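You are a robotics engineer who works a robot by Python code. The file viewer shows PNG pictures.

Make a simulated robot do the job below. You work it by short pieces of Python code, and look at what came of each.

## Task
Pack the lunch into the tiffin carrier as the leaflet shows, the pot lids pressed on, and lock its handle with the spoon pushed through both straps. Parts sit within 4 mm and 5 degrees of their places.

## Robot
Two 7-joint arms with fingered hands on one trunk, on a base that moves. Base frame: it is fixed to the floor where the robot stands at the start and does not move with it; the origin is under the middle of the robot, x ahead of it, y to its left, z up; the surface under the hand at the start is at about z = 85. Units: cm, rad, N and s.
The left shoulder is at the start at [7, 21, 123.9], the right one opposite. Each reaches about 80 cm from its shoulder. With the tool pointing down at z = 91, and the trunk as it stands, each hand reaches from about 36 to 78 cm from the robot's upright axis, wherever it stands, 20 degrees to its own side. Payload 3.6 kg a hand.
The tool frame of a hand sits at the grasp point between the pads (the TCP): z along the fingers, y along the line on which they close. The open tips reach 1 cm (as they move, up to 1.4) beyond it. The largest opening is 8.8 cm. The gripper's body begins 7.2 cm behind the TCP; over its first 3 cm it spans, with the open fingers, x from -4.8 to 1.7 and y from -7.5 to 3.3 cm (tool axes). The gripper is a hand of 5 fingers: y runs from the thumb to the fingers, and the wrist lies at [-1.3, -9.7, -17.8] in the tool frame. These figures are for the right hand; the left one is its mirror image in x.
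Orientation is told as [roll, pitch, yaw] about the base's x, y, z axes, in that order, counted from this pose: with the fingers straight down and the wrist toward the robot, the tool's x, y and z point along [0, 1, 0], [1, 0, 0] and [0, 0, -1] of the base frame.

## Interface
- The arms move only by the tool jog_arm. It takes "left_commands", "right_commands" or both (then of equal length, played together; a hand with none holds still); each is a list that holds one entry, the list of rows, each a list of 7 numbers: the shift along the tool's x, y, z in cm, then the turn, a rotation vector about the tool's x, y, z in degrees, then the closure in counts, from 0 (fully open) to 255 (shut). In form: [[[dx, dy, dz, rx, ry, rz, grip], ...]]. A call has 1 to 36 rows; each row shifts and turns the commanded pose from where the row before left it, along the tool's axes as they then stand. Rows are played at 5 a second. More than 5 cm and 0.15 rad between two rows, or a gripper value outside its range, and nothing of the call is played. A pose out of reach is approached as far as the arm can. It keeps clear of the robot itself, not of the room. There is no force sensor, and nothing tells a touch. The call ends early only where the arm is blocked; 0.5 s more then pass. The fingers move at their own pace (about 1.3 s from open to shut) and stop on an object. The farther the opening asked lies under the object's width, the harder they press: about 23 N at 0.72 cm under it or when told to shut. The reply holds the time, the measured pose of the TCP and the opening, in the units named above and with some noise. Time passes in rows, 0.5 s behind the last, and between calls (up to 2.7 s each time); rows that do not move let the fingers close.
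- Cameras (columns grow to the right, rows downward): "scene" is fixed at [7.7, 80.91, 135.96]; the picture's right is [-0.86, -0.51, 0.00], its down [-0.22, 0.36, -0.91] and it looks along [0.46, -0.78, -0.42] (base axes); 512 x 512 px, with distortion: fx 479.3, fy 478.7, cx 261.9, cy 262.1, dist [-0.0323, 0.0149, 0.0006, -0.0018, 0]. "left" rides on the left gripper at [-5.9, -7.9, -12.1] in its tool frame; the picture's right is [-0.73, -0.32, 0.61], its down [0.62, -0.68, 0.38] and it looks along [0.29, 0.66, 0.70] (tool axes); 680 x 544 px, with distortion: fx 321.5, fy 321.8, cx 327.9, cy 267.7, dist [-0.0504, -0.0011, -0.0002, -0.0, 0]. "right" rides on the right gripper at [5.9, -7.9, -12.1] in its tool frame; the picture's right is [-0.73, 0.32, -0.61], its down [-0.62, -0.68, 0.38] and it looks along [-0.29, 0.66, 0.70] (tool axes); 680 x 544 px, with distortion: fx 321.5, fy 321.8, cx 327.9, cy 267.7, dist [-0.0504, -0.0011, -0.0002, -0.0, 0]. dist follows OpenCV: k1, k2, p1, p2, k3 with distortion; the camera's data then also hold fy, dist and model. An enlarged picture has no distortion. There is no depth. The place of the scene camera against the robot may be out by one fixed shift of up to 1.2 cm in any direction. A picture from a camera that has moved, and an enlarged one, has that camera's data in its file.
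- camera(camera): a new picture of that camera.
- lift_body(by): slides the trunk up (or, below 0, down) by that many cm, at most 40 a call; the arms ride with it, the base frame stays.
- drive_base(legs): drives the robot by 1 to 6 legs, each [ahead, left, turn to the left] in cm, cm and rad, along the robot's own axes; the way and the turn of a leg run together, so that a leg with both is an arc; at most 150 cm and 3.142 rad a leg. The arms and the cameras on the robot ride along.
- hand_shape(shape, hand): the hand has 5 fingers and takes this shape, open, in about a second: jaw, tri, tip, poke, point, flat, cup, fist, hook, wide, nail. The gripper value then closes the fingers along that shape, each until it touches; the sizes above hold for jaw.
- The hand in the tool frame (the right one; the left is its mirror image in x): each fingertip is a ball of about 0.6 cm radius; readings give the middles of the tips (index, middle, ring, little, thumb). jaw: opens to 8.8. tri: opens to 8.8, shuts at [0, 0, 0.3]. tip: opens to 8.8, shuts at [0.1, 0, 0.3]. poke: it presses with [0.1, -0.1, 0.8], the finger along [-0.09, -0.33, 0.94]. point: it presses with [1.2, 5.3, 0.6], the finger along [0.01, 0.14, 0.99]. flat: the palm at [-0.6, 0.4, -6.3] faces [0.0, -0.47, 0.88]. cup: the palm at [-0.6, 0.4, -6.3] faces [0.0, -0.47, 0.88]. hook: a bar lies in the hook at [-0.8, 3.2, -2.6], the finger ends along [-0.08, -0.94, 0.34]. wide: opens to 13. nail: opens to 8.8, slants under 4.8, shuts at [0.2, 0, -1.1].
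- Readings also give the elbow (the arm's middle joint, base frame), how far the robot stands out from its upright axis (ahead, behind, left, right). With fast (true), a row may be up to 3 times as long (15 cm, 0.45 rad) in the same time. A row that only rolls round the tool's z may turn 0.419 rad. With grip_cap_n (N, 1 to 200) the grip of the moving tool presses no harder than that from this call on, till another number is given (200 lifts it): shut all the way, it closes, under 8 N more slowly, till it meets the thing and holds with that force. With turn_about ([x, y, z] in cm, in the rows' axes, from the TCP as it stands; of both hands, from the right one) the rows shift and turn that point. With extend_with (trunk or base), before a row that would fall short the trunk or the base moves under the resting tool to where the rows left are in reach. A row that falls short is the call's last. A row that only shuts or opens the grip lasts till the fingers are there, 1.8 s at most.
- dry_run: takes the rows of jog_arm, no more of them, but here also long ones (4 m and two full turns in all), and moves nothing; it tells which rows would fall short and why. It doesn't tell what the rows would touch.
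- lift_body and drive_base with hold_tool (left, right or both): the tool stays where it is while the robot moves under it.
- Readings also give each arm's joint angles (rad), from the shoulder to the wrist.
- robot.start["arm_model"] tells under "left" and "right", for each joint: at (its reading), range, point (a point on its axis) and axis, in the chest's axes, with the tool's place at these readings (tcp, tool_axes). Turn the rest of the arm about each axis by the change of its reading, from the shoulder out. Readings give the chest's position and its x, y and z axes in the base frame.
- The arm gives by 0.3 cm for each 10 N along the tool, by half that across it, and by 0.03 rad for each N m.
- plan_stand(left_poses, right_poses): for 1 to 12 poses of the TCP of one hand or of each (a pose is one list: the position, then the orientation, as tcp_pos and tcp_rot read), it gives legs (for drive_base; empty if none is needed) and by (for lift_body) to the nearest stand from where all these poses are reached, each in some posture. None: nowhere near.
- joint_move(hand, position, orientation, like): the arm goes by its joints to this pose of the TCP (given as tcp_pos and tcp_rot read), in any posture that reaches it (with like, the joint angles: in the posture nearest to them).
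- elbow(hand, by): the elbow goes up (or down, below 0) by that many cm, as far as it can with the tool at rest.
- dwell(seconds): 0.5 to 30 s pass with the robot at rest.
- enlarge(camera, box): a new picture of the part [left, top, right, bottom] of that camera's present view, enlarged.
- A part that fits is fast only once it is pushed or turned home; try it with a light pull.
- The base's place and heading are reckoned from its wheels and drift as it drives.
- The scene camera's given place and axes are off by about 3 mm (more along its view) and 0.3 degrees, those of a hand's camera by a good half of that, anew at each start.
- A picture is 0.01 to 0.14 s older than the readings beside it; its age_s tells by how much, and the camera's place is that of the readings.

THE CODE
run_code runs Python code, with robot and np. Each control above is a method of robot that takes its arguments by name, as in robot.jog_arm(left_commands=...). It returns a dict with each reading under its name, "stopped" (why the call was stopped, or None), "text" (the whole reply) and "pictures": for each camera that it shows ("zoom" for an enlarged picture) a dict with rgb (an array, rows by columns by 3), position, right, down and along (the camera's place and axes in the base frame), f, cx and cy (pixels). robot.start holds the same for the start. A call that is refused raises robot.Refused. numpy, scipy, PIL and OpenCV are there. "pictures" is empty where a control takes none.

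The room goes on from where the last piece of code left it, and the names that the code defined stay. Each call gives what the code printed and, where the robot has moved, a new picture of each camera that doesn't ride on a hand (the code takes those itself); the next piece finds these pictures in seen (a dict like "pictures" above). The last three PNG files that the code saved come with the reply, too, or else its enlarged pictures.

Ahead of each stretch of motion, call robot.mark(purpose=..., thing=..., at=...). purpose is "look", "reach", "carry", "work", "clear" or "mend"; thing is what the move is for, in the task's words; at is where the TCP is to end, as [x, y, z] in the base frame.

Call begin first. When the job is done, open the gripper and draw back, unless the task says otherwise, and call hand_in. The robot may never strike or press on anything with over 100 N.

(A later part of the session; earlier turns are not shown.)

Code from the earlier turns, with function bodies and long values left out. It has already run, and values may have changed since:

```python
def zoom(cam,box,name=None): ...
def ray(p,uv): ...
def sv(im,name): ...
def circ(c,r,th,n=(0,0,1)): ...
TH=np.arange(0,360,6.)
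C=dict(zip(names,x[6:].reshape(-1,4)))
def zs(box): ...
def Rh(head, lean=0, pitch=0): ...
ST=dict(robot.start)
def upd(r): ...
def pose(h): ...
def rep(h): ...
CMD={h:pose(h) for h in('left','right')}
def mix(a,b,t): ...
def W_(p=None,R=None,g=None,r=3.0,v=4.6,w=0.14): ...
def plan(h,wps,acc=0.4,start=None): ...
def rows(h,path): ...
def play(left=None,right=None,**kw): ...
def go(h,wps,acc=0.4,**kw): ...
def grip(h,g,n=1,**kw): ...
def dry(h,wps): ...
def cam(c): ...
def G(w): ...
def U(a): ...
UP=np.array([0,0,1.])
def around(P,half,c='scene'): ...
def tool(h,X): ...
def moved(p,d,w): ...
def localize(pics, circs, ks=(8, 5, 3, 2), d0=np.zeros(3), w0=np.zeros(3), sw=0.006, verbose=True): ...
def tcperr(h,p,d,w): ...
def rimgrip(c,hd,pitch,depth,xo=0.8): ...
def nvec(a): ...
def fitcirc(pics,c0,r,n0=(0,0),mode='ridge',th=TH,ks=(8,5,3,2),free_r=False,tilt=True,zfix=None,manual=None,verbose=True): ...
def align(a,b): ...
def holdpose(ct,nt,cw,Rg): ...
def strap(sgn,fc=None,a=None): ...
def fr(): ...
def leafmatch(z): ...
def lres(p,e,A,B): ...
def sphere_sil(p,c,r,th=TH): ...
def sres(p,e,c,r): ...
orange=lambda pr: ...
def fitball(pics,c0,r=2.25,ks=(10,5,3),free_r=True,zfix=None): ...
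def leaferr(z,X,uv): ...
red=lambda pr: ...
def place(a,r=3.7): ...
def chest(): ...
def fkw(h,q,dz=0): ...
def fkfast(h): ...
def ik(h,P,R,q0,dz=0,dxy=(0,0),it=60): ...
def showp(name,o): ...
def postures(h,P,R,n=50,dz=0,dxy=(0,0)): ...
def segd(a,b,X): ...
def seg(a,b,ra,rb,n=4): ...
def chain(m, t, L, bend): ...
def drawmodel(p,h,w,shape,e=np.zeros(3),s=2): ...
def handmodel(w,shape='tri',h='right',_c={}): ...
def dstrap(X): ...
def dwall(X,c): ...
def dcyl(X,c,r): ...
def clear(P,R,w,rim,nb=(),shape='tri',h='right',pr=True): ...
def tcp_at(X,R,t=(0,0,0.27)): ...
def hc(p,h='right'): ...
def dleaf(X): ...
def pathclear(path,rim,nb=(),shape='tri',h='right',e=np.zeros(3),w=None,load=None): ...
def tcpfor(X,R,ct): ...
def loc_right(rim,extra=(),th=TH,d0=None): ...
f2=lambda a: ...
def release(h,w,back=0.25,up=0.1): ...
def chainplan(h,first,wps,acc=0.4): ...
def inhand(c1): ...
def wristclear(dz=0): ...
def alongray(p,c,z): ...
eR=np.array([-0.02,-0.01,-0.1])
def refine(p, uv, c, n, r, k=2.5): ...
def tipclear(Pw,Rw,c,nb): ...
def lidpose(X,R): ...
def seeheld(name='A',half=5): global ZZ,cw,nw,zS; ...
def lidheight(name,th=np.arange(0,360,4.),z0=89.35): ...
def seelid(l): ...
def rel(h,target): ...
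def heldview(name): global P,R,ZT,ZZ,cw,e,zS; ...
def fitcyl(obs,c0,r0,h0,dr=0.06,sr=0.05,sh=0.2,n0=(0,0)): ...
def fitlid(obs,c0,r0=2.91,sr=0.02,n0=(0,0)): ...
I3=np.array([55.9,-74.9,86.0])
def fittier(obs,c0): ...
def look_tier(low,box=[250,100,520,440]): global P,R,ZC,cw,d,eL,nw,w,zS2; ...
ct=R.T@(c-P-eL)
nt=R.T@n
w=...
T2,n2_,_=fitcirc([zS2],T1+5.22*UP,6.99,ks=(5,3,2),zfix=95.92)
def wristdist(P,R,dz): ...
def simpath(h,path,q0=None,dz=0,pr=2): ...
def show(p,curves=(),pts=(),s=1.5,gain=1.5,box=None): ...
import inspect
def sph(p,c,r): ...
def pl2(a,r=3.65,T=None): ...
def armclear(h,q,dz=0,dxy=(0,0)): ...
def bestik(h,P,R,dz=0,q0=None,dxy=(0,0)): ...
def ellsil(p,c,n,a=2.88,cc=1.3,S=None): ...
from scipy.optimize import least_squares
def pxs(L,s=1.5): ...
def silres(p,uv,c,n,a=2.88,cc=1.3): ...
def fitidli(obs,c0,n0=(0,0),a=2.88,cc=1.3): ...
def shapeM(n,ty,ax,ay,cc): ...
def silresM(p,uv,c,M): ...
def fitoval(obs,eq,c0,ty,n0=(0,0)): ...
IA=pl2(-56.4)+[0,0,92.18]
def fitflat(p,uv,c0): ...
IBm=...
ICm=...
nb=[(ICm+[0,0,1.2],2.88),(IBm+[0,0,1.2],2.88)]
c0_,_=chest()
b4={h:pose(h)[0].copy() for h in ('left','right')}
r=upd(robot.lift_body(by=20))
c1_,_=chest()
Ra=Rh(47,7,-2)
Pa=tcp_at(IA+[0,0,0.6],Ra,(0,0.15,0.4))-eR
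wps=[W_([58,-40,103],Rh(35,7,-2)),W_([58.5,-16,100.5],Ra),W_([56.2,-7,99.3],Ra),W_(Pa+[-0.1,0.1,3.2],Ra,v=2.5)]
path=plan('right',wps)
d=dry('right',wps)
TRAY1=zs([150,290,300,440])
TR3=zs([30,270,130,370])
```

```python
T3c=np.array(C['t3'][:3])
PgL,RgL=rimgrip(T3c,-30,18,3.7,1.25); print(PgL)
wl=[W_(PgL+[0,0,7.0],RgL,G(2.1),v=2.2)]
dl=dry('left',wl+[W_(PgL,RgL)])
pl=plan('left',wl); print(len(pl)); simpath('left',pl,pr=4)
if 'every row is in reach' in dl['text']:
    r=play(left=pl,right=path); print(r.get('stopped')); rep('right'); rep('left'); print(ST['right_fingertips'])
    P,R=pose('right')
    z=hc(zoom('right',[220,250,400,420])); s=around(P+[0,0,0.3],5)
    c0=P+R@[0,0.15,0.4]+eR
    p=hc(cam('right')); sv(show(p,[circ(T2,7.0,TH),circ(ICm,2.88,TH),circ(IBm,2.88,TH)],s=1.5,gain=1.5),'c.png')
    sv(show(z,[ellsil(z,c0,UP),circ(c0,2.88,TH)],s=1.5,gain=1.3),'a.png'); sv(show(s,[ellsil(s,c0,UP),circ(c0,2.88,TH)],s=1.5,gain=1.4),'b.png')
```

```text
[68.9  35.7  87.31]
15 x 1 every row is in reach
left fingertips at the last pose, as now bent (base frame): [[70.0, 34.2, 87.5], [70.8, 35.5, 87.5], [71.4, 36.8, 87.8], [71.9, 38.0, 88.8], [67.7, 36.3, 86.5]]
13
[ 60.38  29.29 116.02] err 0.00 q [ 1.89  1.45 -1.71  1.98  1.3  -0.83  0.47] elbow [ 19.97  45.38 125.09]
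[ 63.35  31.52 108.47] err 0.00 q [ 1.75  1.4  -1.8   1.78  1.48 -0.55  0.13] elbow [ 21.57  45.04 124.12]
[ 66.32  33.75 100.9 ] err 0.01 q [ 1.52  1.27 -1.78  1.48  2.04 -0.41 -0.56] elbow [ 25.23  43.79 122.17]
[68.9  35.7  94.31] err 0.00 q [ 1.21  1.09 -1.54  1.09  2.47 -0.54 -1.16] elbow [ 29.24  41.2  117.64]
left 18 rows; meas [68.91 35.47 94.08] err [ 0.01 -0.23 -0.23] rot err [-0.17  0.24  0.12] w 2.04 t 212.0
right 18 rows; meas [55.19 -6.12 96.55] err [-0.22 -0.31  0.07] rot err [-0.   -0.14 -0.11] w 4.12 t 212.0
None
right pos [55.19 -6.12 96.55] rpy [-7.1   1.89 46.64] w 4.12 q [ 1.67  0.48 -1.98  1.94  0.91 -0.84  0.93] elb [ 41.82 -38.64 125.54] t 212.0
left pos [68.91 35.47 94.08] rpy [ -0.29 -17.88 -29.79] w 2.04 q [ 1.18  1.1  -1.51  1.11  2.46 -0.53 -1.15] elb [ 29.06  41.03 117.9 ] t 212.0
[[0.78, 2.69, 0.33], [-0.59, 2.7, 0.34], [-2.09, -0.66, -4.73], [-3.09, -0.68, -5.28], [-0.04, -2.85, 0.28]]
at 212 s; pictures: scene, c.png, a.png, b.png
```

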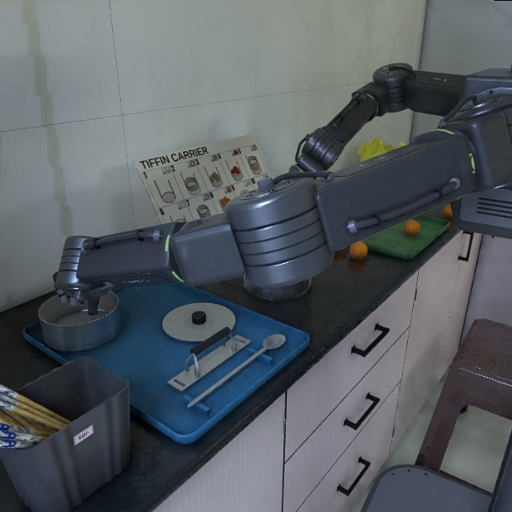

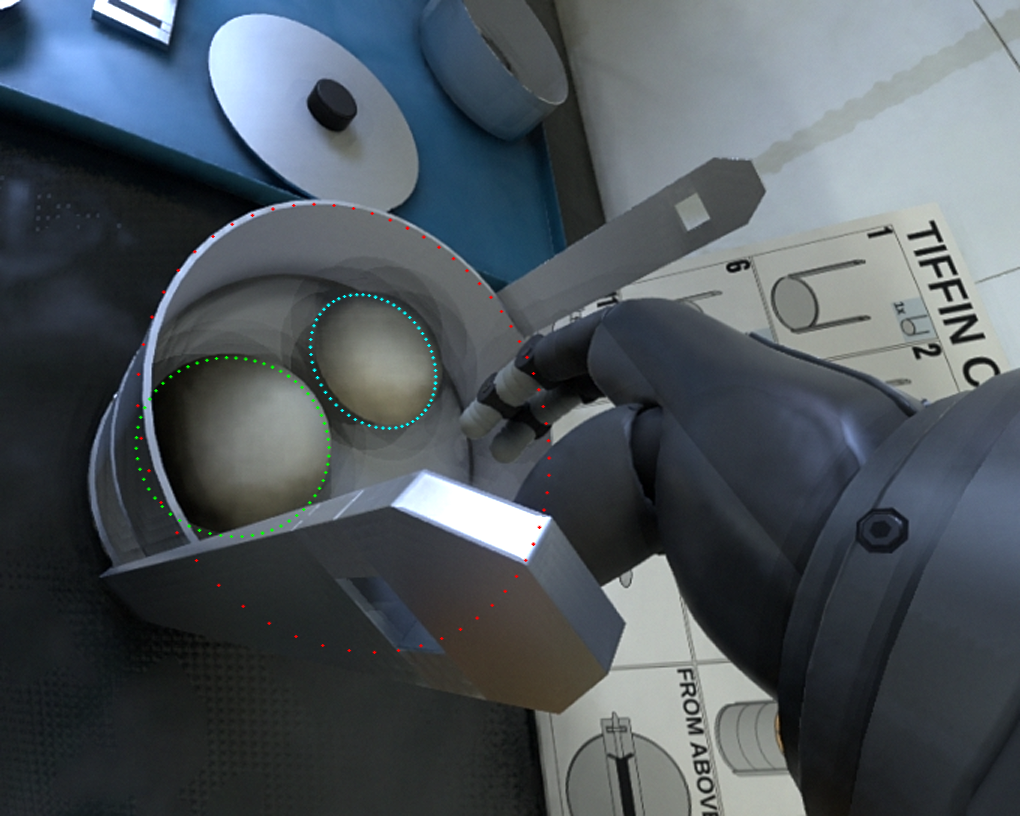

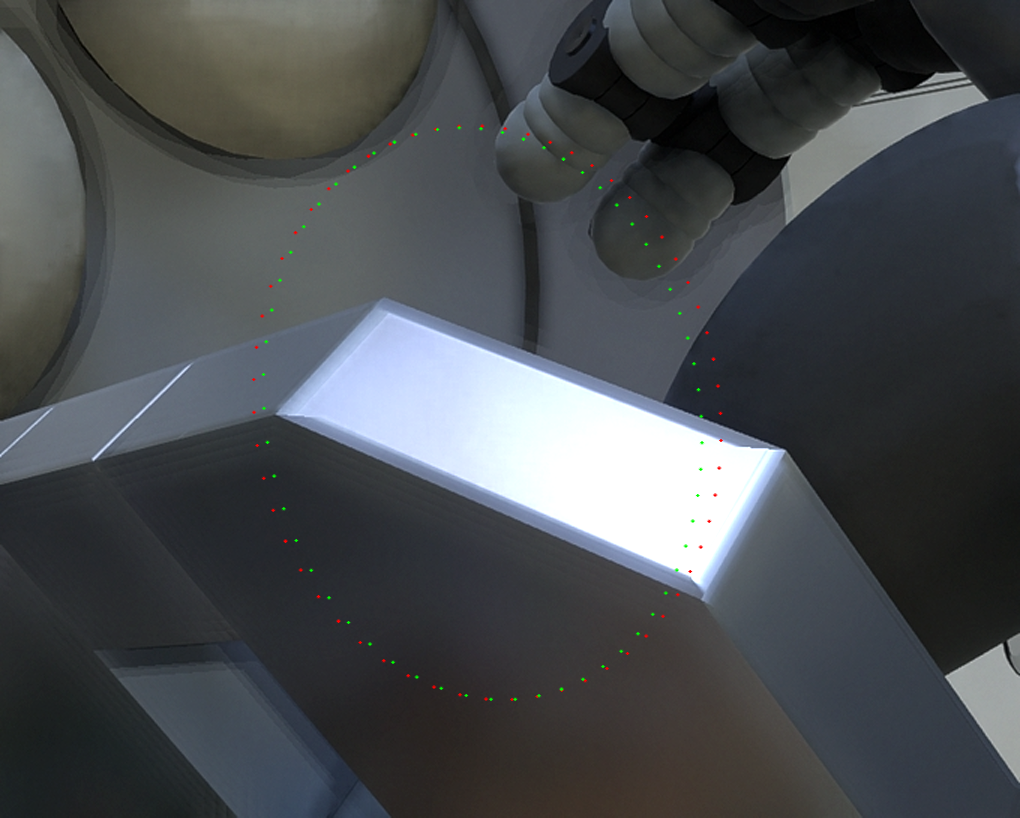

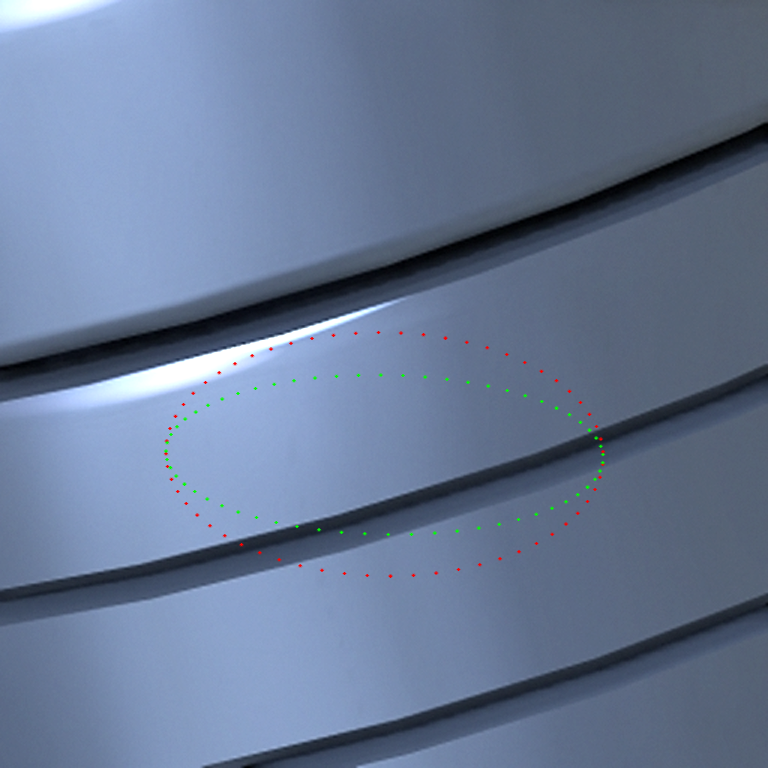

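```python
s=zs([320,150,480,310]); sv(show(s,[circ(I3,2.88,TH)],s=1.5,gain=1.5),'b.png')
s2=zs([256,256,512,512]); sv(show(s2,[],s=1.5,gain=1.5),'a.png')
```

```text
at 212 s; pictures: b.png, a.png
```

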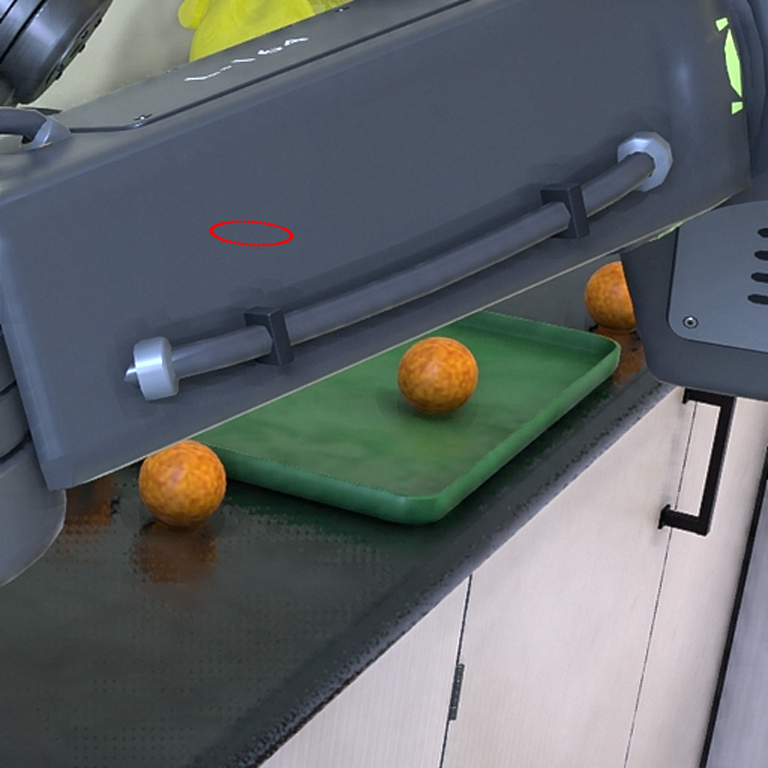

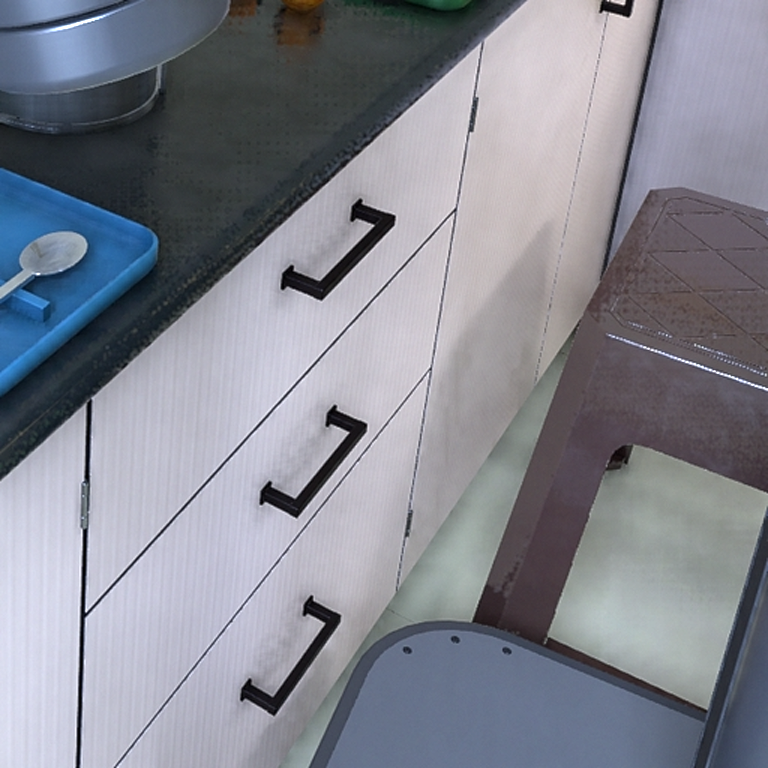

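```python
HOLE3,e=loc_right(T2); HOLE3z=hc(zoom('right',[150,260,450,500])); HOLE3e=e
robot.mark(purpose='mend',thing='third idli',at=[55,-36,104])
wps=[W_([56.2,-7,99.5],Ra,v=2.5),W_([58.3,-16,101],Rh(40,7,0)),W_([55,-36,104],Rh(-35,10,4),G(7.3))]
path=plan('right',wps); pathclear(path,T2,e=eR); dr=dry('right',wps)
r=go('right',wps); rep('right')
p=hc(cam('right')); sv(show(p,[circ(I3,2.88,TH)],s=1.5,gain=1.5),'a.png')
```

```text
cam shift [ 0.08 -0.45  0.22] turn deg [ 0.63  1.22 -0.  ] n 40 med 0.6610776638066072
tcp err [-0.17 -0.32  0.01]
[55.67 -6.2  97.46] strap (2.29, 'flange') wall (1.39, 'thumb') nb (9, '') leaf 14.2
[56.25 -7.42 99.31] strap (3.98, 'index') wall (2.54, 'thumb') nb (9, '') leaf 14.5
15 x 1 every row is in reach
right fingertips at the last pose, as now bent (base frame): [[57.5, -37.0, 103.7], [56.7, -38.2, 103.9], [53.4, -36.6, 109.0], [52.8, -37.3, 109.6], [52.5, -34.6, 103.6]]
right 15 rows; meas [ 54.88 -35.92 104.06] err [-0.12  0.08  0.06] rot err [0.05 0.08 0.27] w 7.37 t 216.2
right pos [ 54.88 -35.92 104.06] rpy [-10.03  -3.84 -34.03] w 7.37 q [ 2.19  0.92 -2.41  2.17  1.01 -1.41  1.83] elb [ 30.99 -50.06 133.75] t 216.2
at 216 s; pictures: scene, a.png
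```

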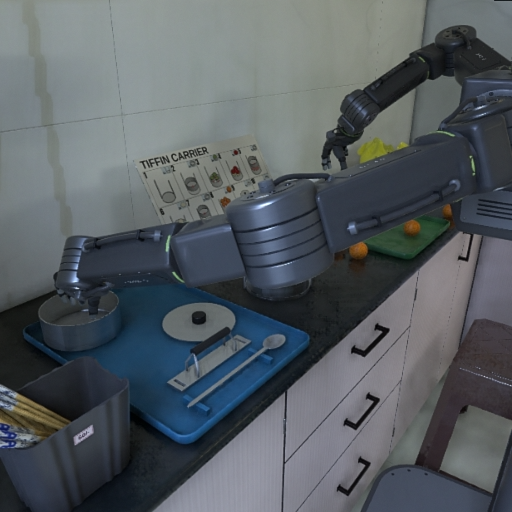

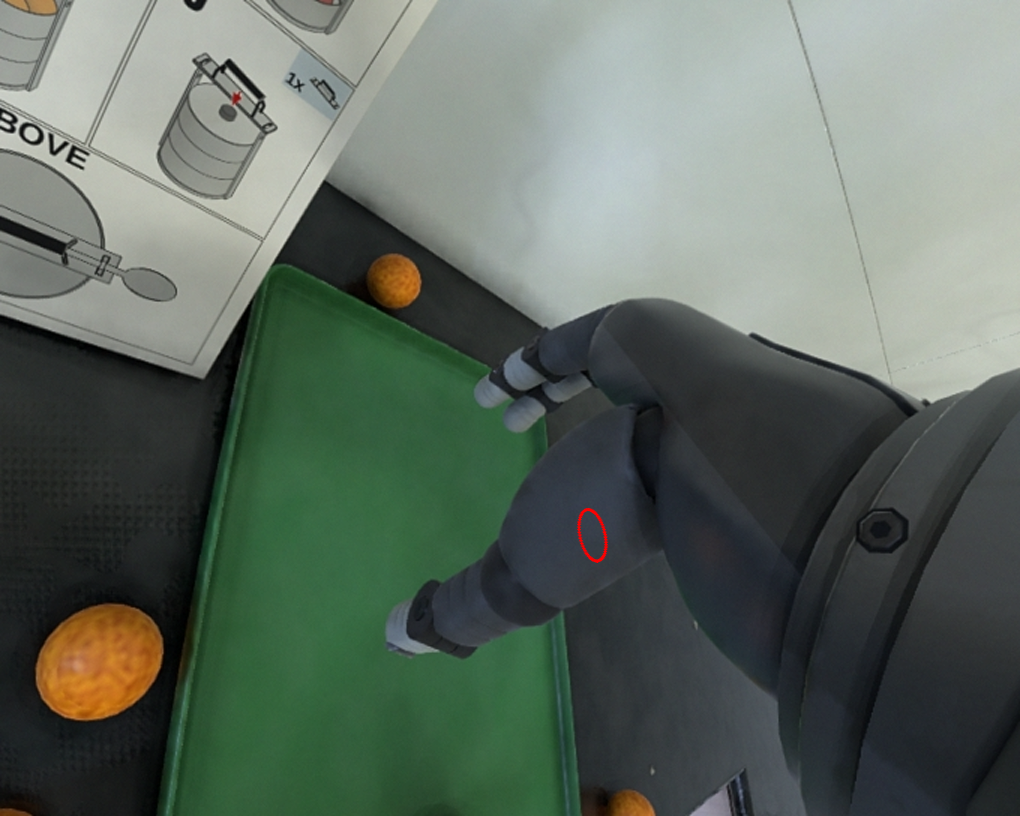

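```python
BALLP=p; BALLPz=hc(zoom('right',[200,130,330,240]))
Rp=Rh(-25,14,0); Ph=np.array([55.5,-70.5,95.5]); print(wristdist(Ph,Rp,0))
robot.mark(purpose='mend',thing='third idli',at=list(Ph))
wps=[W_(Ph,Rp)]; dr=dry('right',wps)
r=go('right',wps); rep('right')
p=hc(cam('right')); sv(show(p,[circ(I3,2.88,TH)],s=1.5,gain=1.5),'a.png')
```

```text
51.62448585352034
10 x 1 every row is in reach
right fingertips at the last pose, as now bent (base frame): [[59.5, -71.8, 94.9], [58.8, -73.1, 95.2], [54.5, -71.2, 100.5], [54.0, -71.9, 101.3], [51.4, -68.8, 95.2]]
right 10 rows; meas [ 55.25 -70.69  95.44] err [-0.25 -0.19 -0.06] rot err [-0.09  0.04 -0.1 ] w 7.37 t 219.3
right pos [ 55.25 -70.69  95.44] rpy [-14.09   0.   -25.1 ] w 7.37 q [ 1.86  1.41 -2.26  1.31  1.13 -0.69  0.57] elb [ 21.28 -56.82 123.43] t 219.3
at 219 s; pictures: scene, a.png
```

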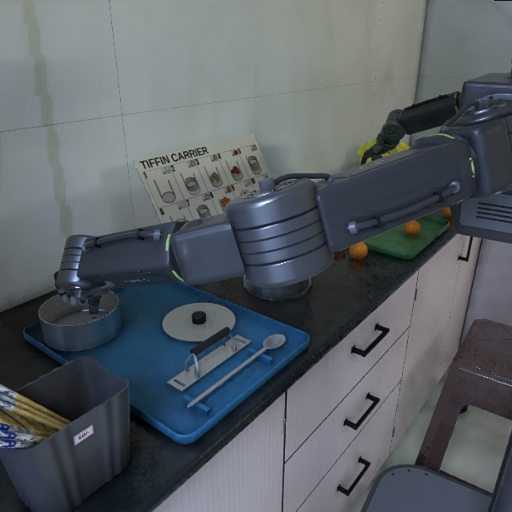

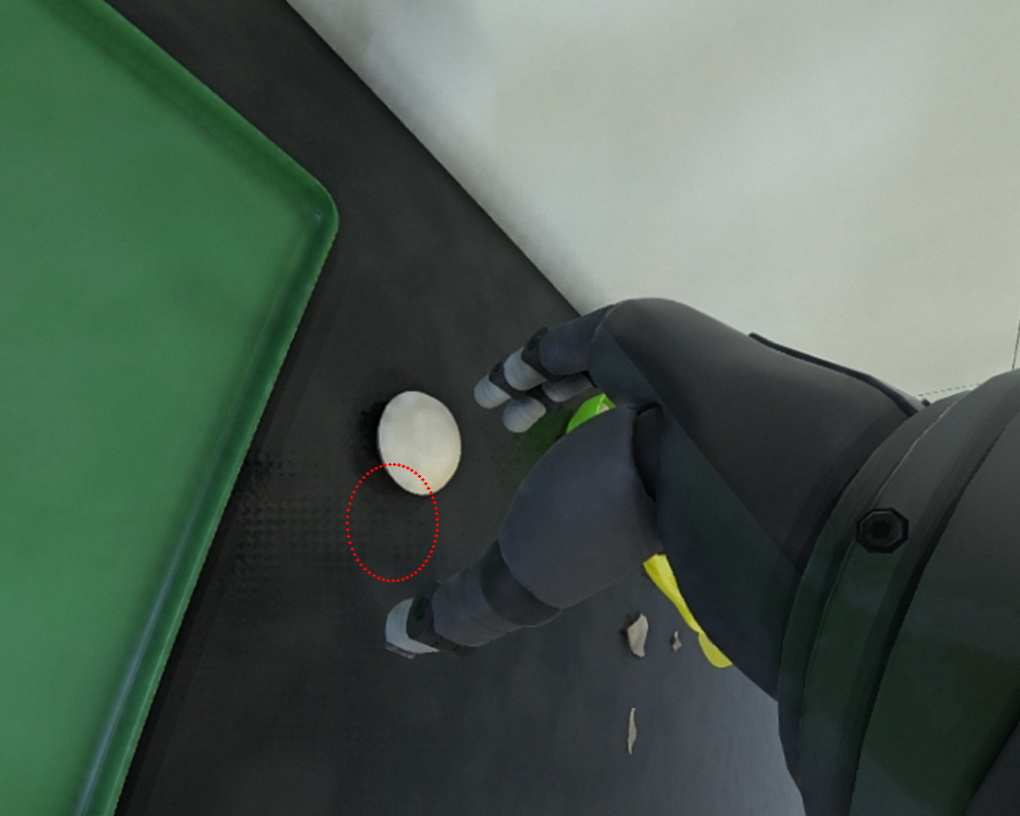

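```python
z=hc(zoom('right',[230,250,330,335]))
I3h=fitflat(p,pxs([(412,391),(388,403),(378,435),(385,470),(405,490),(425,494),(450,478),(461,445),(453,415),(433,396)]),np.array([60,-77,86.2]))
sv(show(z,[circ(I3h,2.88,TH),ellsil(z,I3h,UP)],s=1.5,gain=1.3),'a.png')
for dz in (0,-10,-20):
  for hd,ln,pt in [(-25,14,0),(-25,20,0),(-30,24,0),(-30,20,4),(-40,20,4),(-40,14,4),(-40,10,4),(-40,10,0)]:
    Rr=Rh(hd,ln,pt); Pp=tcp_at(I3h,Rr); print(dz,hd,ln,pt,'%.1f'%wristdist(Pp,Rr,dz))
```

```text
[ 60.37 -75.77] [0.37 1.23] 0.04236034180442779
0 -25 14 0 60.7
0 -25 20 0 60.2
0 -30 24 0 60.2
0 -30 20 4 59.5
0 -40 20 4 60.0
0 -40 14 4 60.0
0 -40 10 4 60.0
0 -40 10 0 60.9
-10 -25 14 0 58.3
-10 -25 20 0 57.7
-10 -30 24 0 57.7
-10 -30 20 4 56.9
-10 -40 20 4 57.4
-10 -40 14 4 57.5
-10 -40 10 4 57.5
-10 -40 10 0 58.6
-20 -25 14 0 57.6
-20 -25 20 0 57.0
-20 -30 24 0 56.8
-20 -30 20 4 56.0
-20 -40 20 4 56.5
-20 -40 14 4 56.6
-20 -40 10 4 56.7
-20 -40 10 0 58.0
at 219 s; pictures: a.png
```

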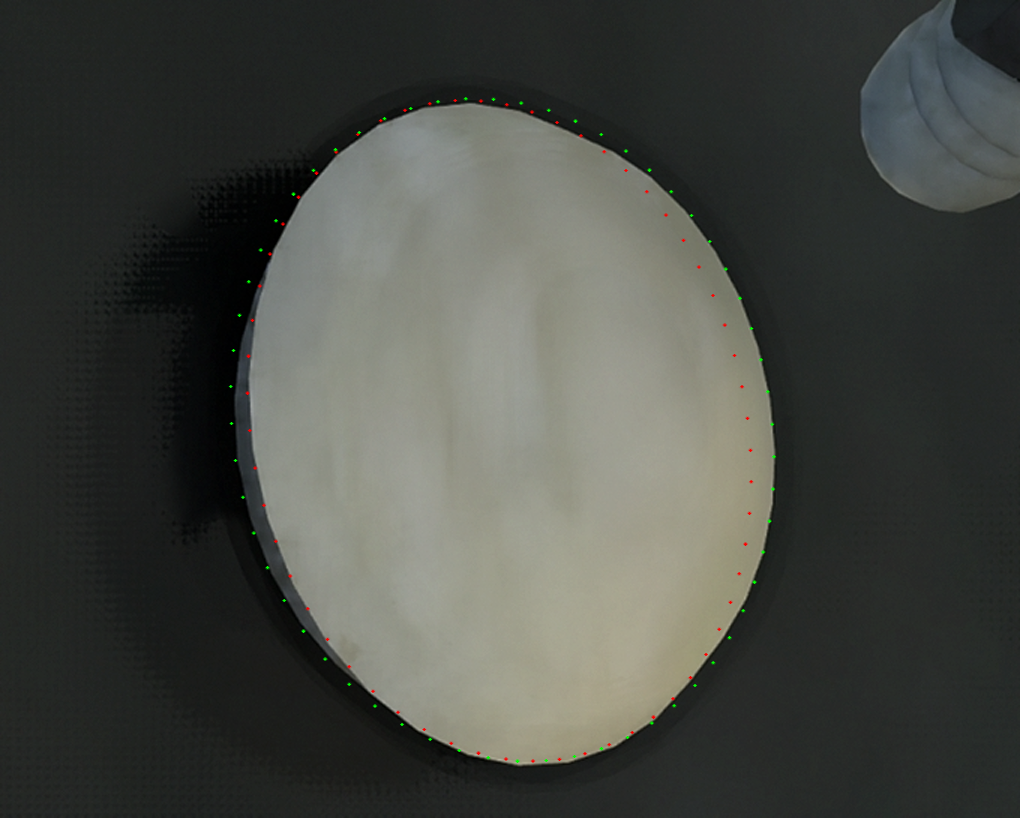

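```python
Rp=Rh(-27,22,4.5); Pg=tcp_at(np.r_[I3h[:2],86.1],Rp); print(Pg,wristdist(Pg,Rp,0))
wps=[W_(Pg+[-0.3,0.4,3.5],Rp,v=3),W_(Pg+[0.03,0,0.03],Rp,v=1.3)]
dr=dry('right',wps)
if 'every row is in reach' in dr['text']:
    robot.mark(purpose='mend',thing='third idli',at=list(np.round(Pg,1)))
    r=go('right',wps); print(r.get('stopped'))
    z0=hc(zoom('right',[220,250,400,420])); P,R=pose('right')
    sv(show(z0,[circ(I3h,2.88,TH),circ(P+R@[0,0,0.27],2.88,TH)],s=1.5,gain=1.5),'a.png')
```

```text
[ 60.4  -75.67  86.35] 59.268795634083745
7 x 1 every row is in reach
right fingertips at the last pose, as now bent (base frame): [[64.4, -77.1, 85.9], [63.8, -78.3, 86.5], [59.3, -75.5, 91.4], [58.9, -76.1, 92.2], [56.4, -74.0, 85.7]]
right 7 rows; meas [ 60.26 -75.71  86.2 ] err [-0.17 -0.04 -0.18] rot err [0.12 0.25 0.16] w 7.37 t 222.1
None
at 222 s; pictures: scene, a.png
```

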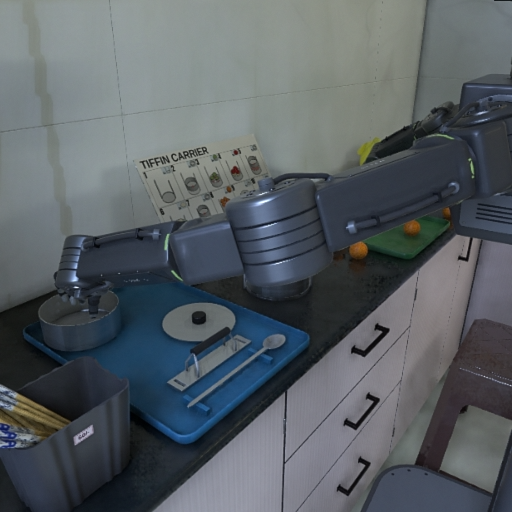

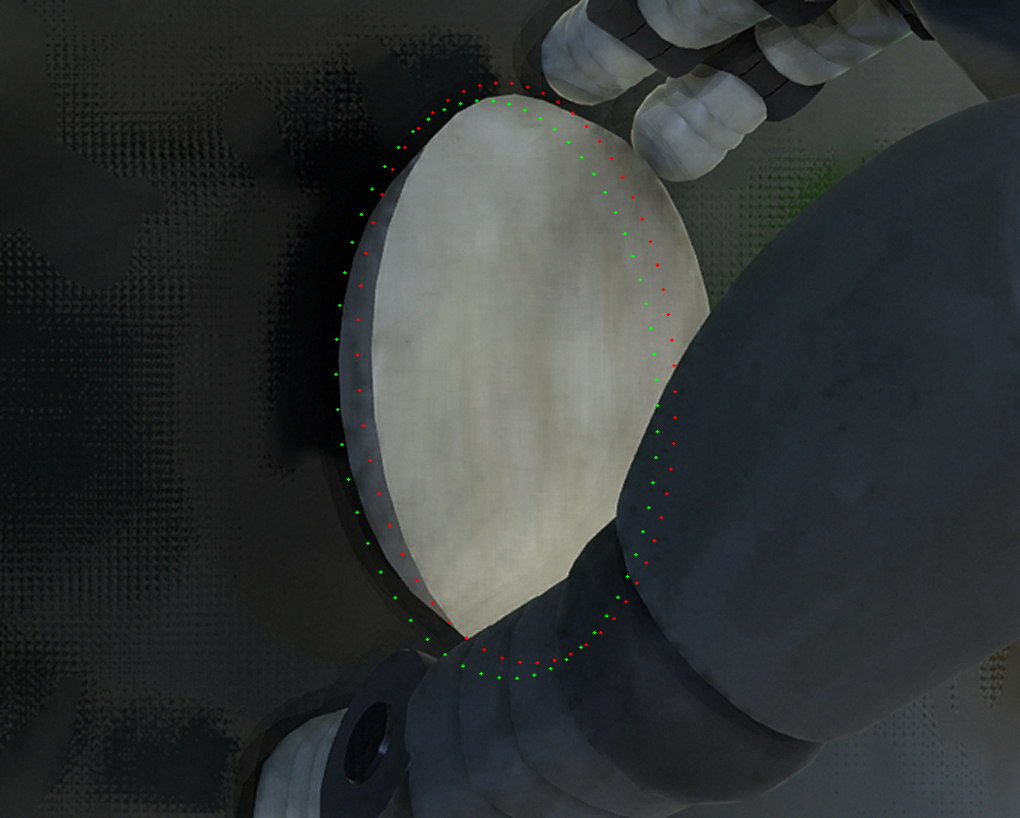

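```python
Pc,Rc_=CMD['right']; P1=Pc+0.2*U(-117)+[0.08,0,0.08]
r=play(right=[(P1,Rc_,G(6.3))],grip_cap_n=6)
r=grip('right',G(3.7),grip_cap_n=6)
z1=hc(zoom('right',[220,250,400,420])); print(ST['right_fingertips'])
sv(show(z1,[],s=1.5,gain=1.5),'a.png')
```

```text
right 1 rows; meas [ 60.22 -76.    86.43] err [-0.2  -0.15 -0.03] rot err [0.12 0.25 0.16] w 6.07 t 222.9
right 1 rows; meas [ 60.23 -75.99  86.41] err [-0.19 -0.14 -0.05] rot err [0.12 0.25 0.16] w 4.63 t 224.1
[[0.7, 3.02, 0.24], [-0.71, 2.94, 0.3], [-2.0, -0.66, -5.04], [-2.93, -0.6, -5.51], [0.03, -2.81, 0.24]]
at 224 s; pictures: scene, a.png
```

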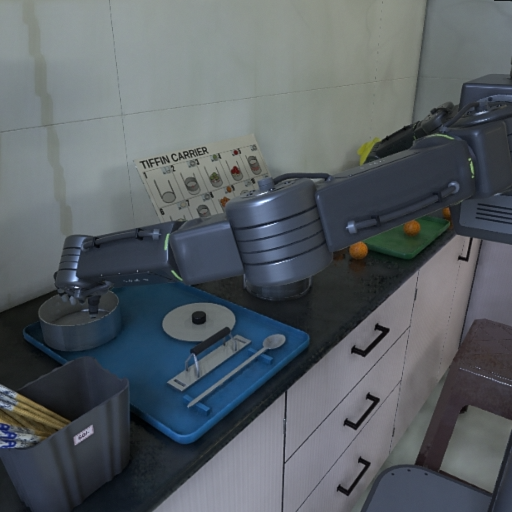

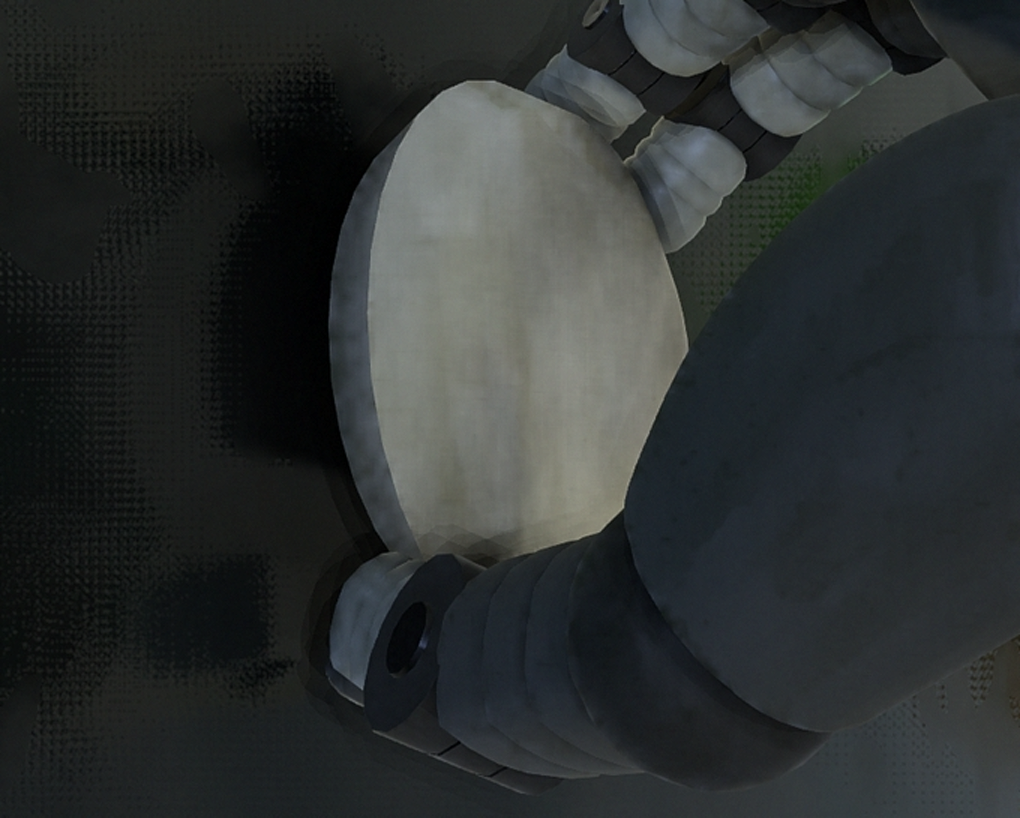

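```python
robot.mark(purpose='carry',thing='third idli',at=[55.5,-5.9,93.3])
Pc,Rc_=CMD['right']
r=go('right',[W_(Pc+[-0.3,0.5,3],v=1.3),W_([59.5,-64,92.5],Rh(-15,22,4.5),v=3)],acc=0.25)
print(ST['right_fingertips']); P,R=pose('right')
z=hc(zoom('right',[220,250,400,420])); c0=P+R@[0,0.15,0.4]
sv(show(z,[ellsil(z,c0,UP),circ(c0,2.88,TH)],s=1.5,gain=1.3),'a.png')
```

```text
right 9 rows; meas [ 59.23 -64.15  92.38] err [-0.27 -0.15 -0.12] rot err [-0.14  0.14 -0.11] w 4.19 t 226.3
[[0.73, 2.89, 0.25], [-0.72, 2.73, 0.36], [-2.12, -0.37, -5.47], [-3.09, -0.39, -5.85], [0.03, -2.61, 0.32]]
at 226 s; pictures: scene, a.png
```

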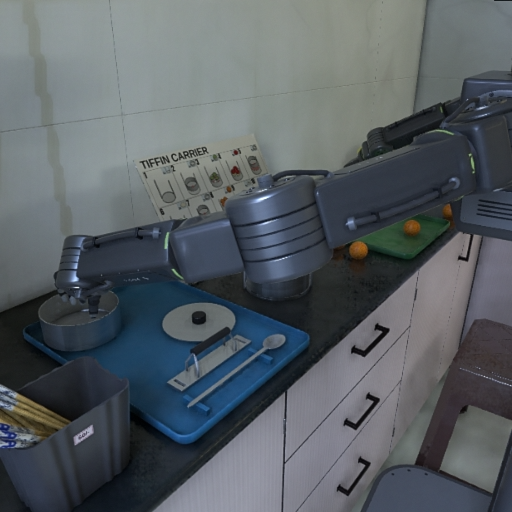

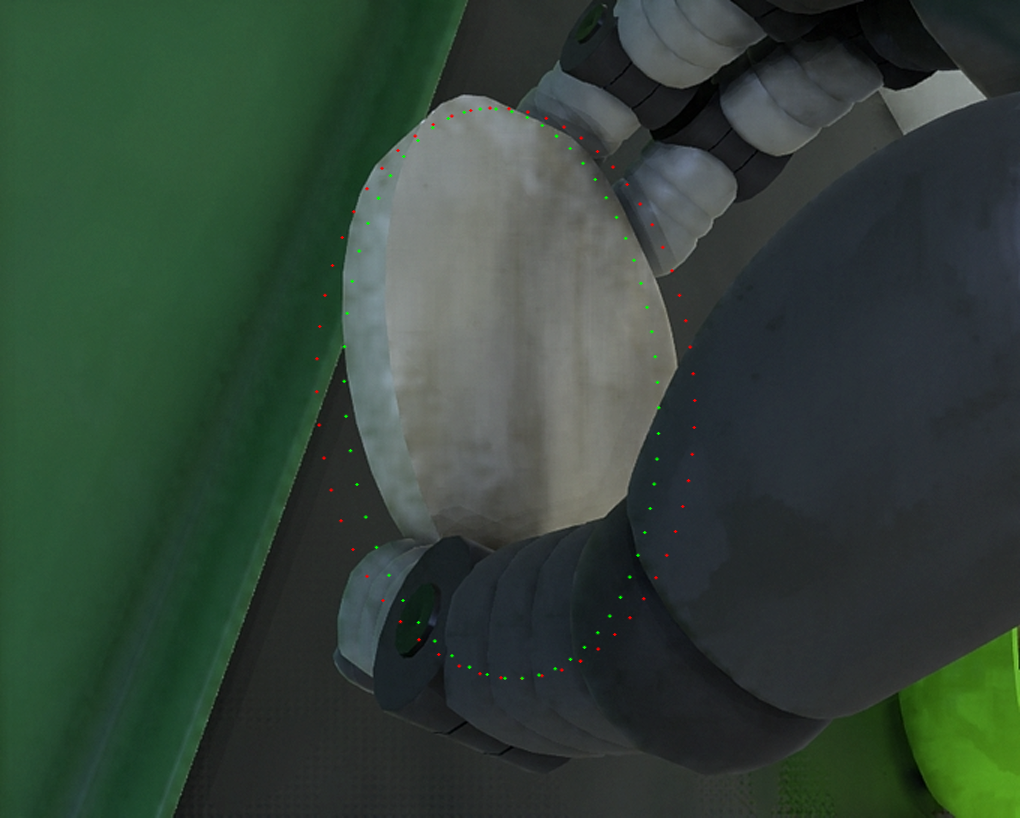

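```python
Ra=Rh(47,10,-2)
wps=[W_([58.5,-40,99],Rh(25,16,2),v=4),W_([58.3,-14,100.5],Ra,v=4)]
path=plan('right',wps,acc=0.25); pathclear(path,T2,w=4.2,e=eR,load=(np.array([0,0.15,.4]),2.9))
r=play(right=path); print(ST['right_fingertips']); P,R=pose('right')
z=hc(zoom('right',[220,250,400,420])); c0=P+R@[0,0.15,0.4]
sv(show(z,[],s=1.5,gain=1.3),'a.png')
p,e=loc_right(T2); sv(show(p,[circ(T2,7.0,TH),strap(1),strap(-1)],s=1.5,gain=1.5),'c.png')
```

```text
right 16 rows; meas [ 58.21 -14.06 100.51] err [-0.09 -0.06  0.01] rot err [-0.01  0.37  0.21] w 4.06 t 230.7
[[0.68, 2.86, 0.25], [-0.6, 2.58, 0.31], [-2.12, -0.37, -5.47], [-3.09, -0.39, -5.85], [-0.01, -2.42, 0.23]]
cam shift [ 0.01 -0.02  0.03] turn deg [-0.13  0.11 -0.  ] n 52 med 0.07473442241132486
tcp err [-0.01 -0.04  0.01]
at 231 s; pictures: scene, a.png, c.png
```

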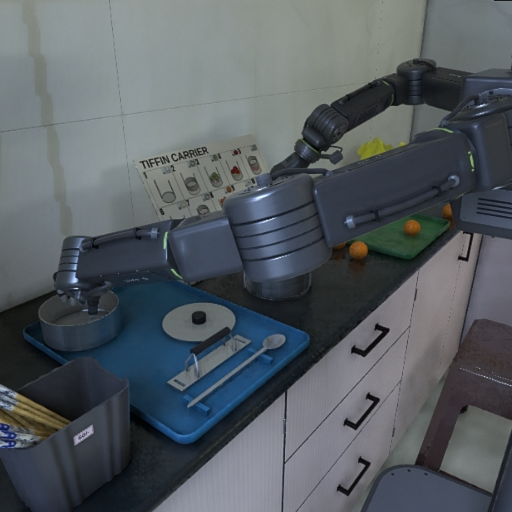

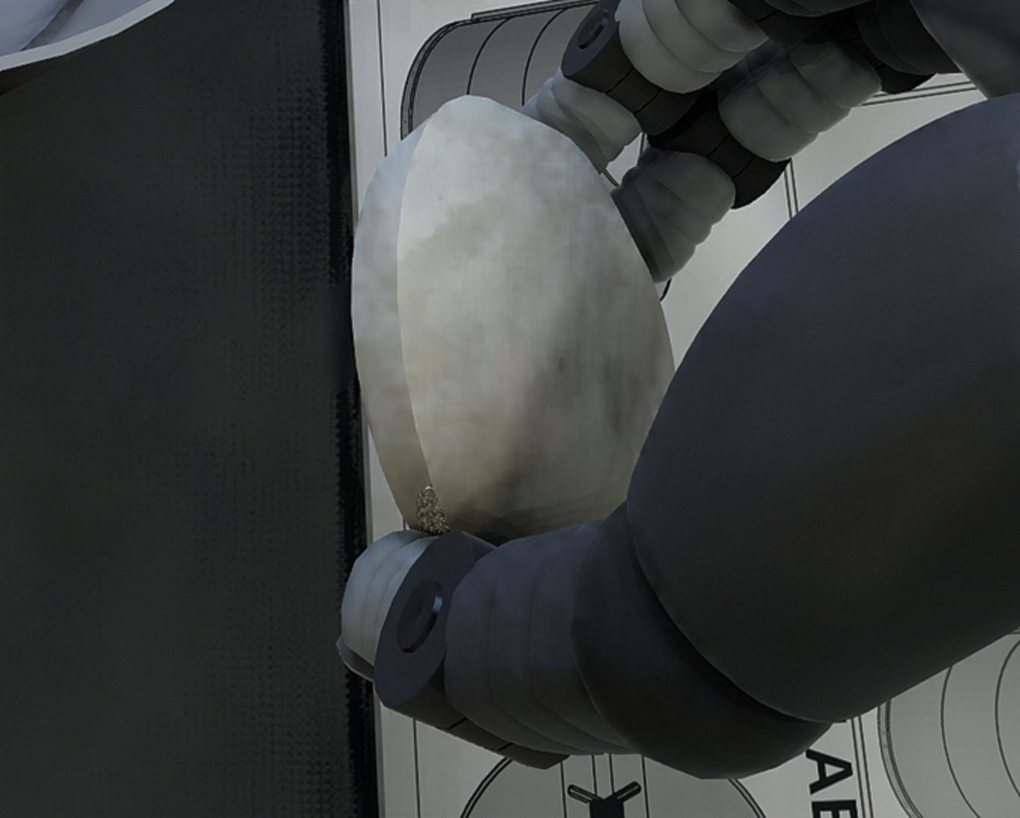

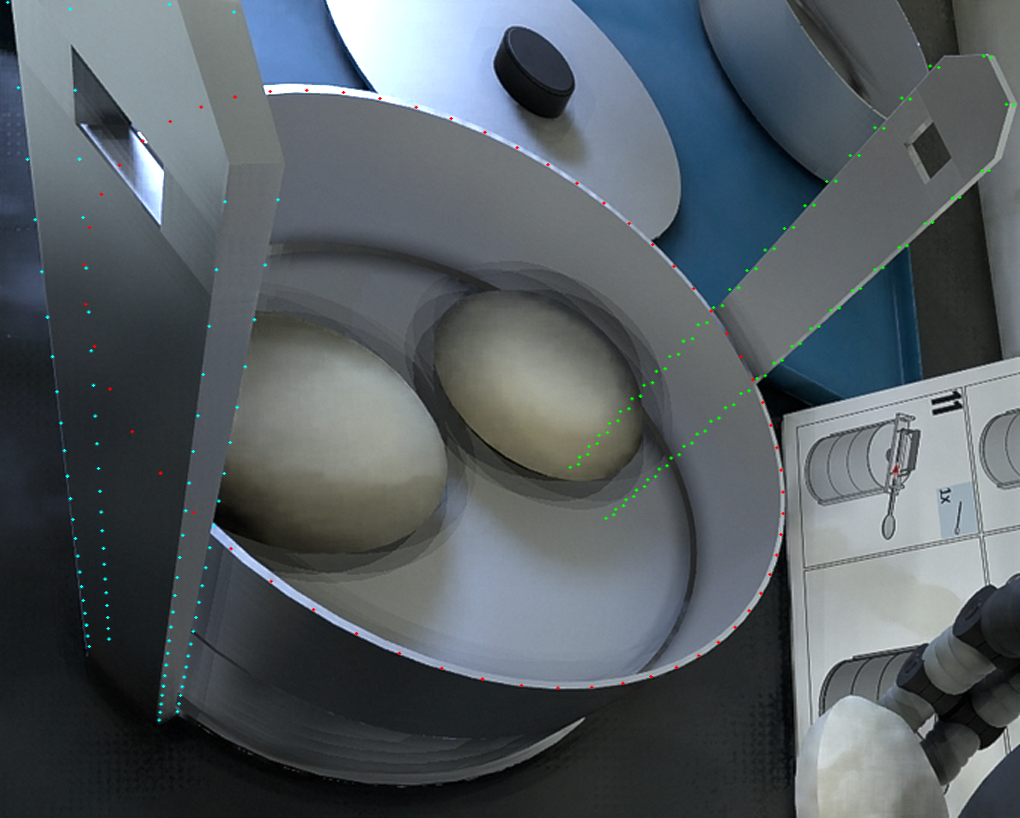

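```python
HOLE4=p
uz=pxs([(352,290),(358,220),(375,172),(410,135),(440,105),(470,96),(520,112),(570,140),(610,190),(645,260),(668,330),(674,365),(360,385),(380,460),(405,525)])
ueq=pxs([(420,135),(403,190),(397,270),(403,370),(420,460)])
def fitoval1(p,uv,ueq,P,R):
    def fn(x):
        c=P+R@x[:3]; n=R@np.r_[x[3:5],-1]; M,B=shapeM(n,R[:,1],*x[5:8]); o=[silresM(p,uv,c,M)]
        for u in ueq:
            dd=ray(p,u); dd=dd[1] if isinstance(dd,tuple) else dd; O=np.array(p['position']); X=O+dd*((c-O)@n)/(dd@n); l=B.T@(X-c); o.append([(np.hypot(l[0]/x[5],l[1]/x[6])-1)*.8])
        o.append([(x[5]-2.8)*2,(x[6]-2.55)*1,(x[7]-1.36)*2,(x[1]-0.3)*.2]); return np.concatenate(o)
    r=least_squares(fn,[0,0.2,0.4,-0.5,0.1,2.8,2.55,1.36],loss='soft_l1',f_scale=0.05); x=r.x; n=np.r_[x[3:5],-1]; n/=np.linalg.norm(n)
    print(x[:3],n,x[5:],np.sqrt(np.mean(r.fun**2))); return x[:3],n
cti,nti=fitoval1(z,uz,ueq,P,R)
for hd,ln,pt,up in [(47,10,-2,0.5),(48,8,-2,0.6),(48,10,-6,0.6),(48,10,-6,0.8),(47,12,-6,0.8),(48,9,0,0.8),(46,14,-8,0.8)]:
    Rr=Rh(hd,ln,pt); Pp=IA+[0,0,up]-Rr@cti; n=Rr@nti
    print(hd,ln,pt,up,Pp,clear(Pp,Rr,5.8,T2,nb),'tilt %.0f'%np.degrees(np.arccos(n[2])),n)
```

```text
[0.17 0.38 0.26] [-0.45  0.24 -0.86] [2.8  2.55 1.35] 0.02621212142607066
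47 10 -2 0.5 [55.45 -6.21 92.98] {'strap': (-0.04, 'flange'), 'wall': (-0.13, 'thumb'), 'nb': (0.1, 'index')} tilt 24 [ 0.4  -0.01  0.92]
48 8 -2 0.6 [55.47 -6.22 93.07] {'strap': (0.49, 'cam'), 'wall': (-0.21, 'thumb'), 'nb': (0.1, 'index')} tilt 25 [ 0.43 -0.02  0.9 ]
48 10 -6 0.6 [55.47 -6.19 93.1 ] {'strap': (0.23, 'flange'), 'wall': (-0.03, 'thumb'), 'nb': (0.06, 'index')} tilt 27 [0.45 0.04 0.89]
48 10 -6 0.8 [55.47 -6.19 93.3 ] {'strap': (0.37, 'flange'), 'wall': (-0.03, 'thumb'), 'nb': (0.08, 'index')} tilt 27 [0.45 0.04 0.89]
47 12 -6 0.8 [55.46 -6.18 93.31] {'strap': (-0.05, 'flange'), 'wall': (0.06, 'thumb'), 'nb': (0.12, 'index')} tilt 25 [0.42 0.06 0.9 ]
48 9 0 0.8 [55.46 -6.22 93.26] {'strap': (0.28, 'flange'), 'wall': (-0.26, 'thumb'), 'nb': (0.23, 'index')} tilt 23 [ 0.39 -0.03  0.92]
46 14 -8 0.8 [55.45 -6.16 93.32] {'strap': (-0.24, 'flange'), 'wall': (0.23, 'thumb'), 'nb': (0.18, 'index')} tilt 26 [0.42 0.09 0.9 ]
at 231 s; pictures: none, as the robot has not moved
```

```python
for hd,ln,pt in [(46,8,-3),(47,7,-3),(45,7,-3),(47,8,-5)]:
    Rr=Rh(hd,ln,pt); Pp=IA+[0.28,0.15,0.6]-Rr@cti; print(hd,ln,pt,Pp,clear(Pp,Rr,5.8,T2,nb))
Ra=Rh(47,7.5,-3); Pa=IA+[0.28,0.15,0.6]-Ra@cti-e*0+[0.03,0.05,0]
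wps=[W_([56.2,-7.2,99.3],Ra,v=3),W_(Pa+[-0.25,0.25,3.6],Ra,v=2),W_(Pa+[-0.05,0.05,1.6],Ra,v=1.2)]
path=plan('right',wps,acc=0.25); pathclear(path,T2,w=4.1,load=(cti,2.7),nb=nb)
r=play(right=path); print(r.get('stopped')); print(ST['right_fingertips']); P,R=pose('right')
p=hc(cam('right')); sv(show(p,[circ(T2,7.0,TH),strap(1),strap(-1)],s=1.5,gain=1.5),'c.png')
```

```text
46 8 -3 [55.74 -6.06 93.08] {'strap': (0.23, 'cam'), 'wall': (-0.1, 'little'), 'nb': (0.28, 'index')}
47 7 -3 [55.75 -6.07 93.08] {'strap': (0.31, 'cam'), 'wall': (-0.15, 'little'), 'nb': (0.23, 'index')}
45 7 -3 [55.73 -6.06 93.08] {'strap': (0.28, 'cam'), 'wall': (-0.15, 'little'), 'nb': (0.36, 'index')}
47 8 -5 [55.75 -6.05 93.09] {'strap': (0.3, 'cam'), 'wall': (-0.13, 'little'), 'nb': (0.21, 'index')}
[56.89 -9.43 99.69] strap (5.24, 'cam') wall (2.76, 'index') nb (7.0, 'index') leaf 14.1 load: strap 6.3 wall 3.5
[56.23 -7.38 99.03] strap (3.91, 'index') wall (2.36, 'middle') nb (5.23, 'index') leaf 14.5 load: strap 5.5 wall 2.8
[55.78 -6.31 97.67] strap (2.64, 'flange') wall (1.59, 'thumb') nb (3.49, 'index') leaf 14.3 load: strap 4.8 wall 1.5
[55.6  -5.87 96.4 ] strap (1.63, 'flange') wall (1.31, 'thumb') nb (2.14, 'index') leaf 13.8 load: strap 4.6 wall 0.8
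[55.66 -5.9  95.32] strap (1.3, 'flange') wall (0.98, 'thumb') nb (1.25, 'index') leaf 13.2 load: strap 4.6 wall 0.7
[55.72 -5.96 94.68] strap (0.88, 'cam') wall (0.67, 'thumb') nb (0.89, 'index') leaf 12.8 load: strap 4.6 wall 0.6
right 8 rows; meas [55.46 -5.99 94.81] err [-0.26 -0.03  0.13] rot err [ 0.08 -0.07  0.26] w 4.02 t 232.7
None
[[0.72, 2.84, 0.4], [-0.6, 2.58, 0.31], [-2.12, -0.37, -5.47], [-3.09, -0.39, -5.85], [-0.01, -2.42, 0.23]]
at 233 s; pictures: scene, c.png
```

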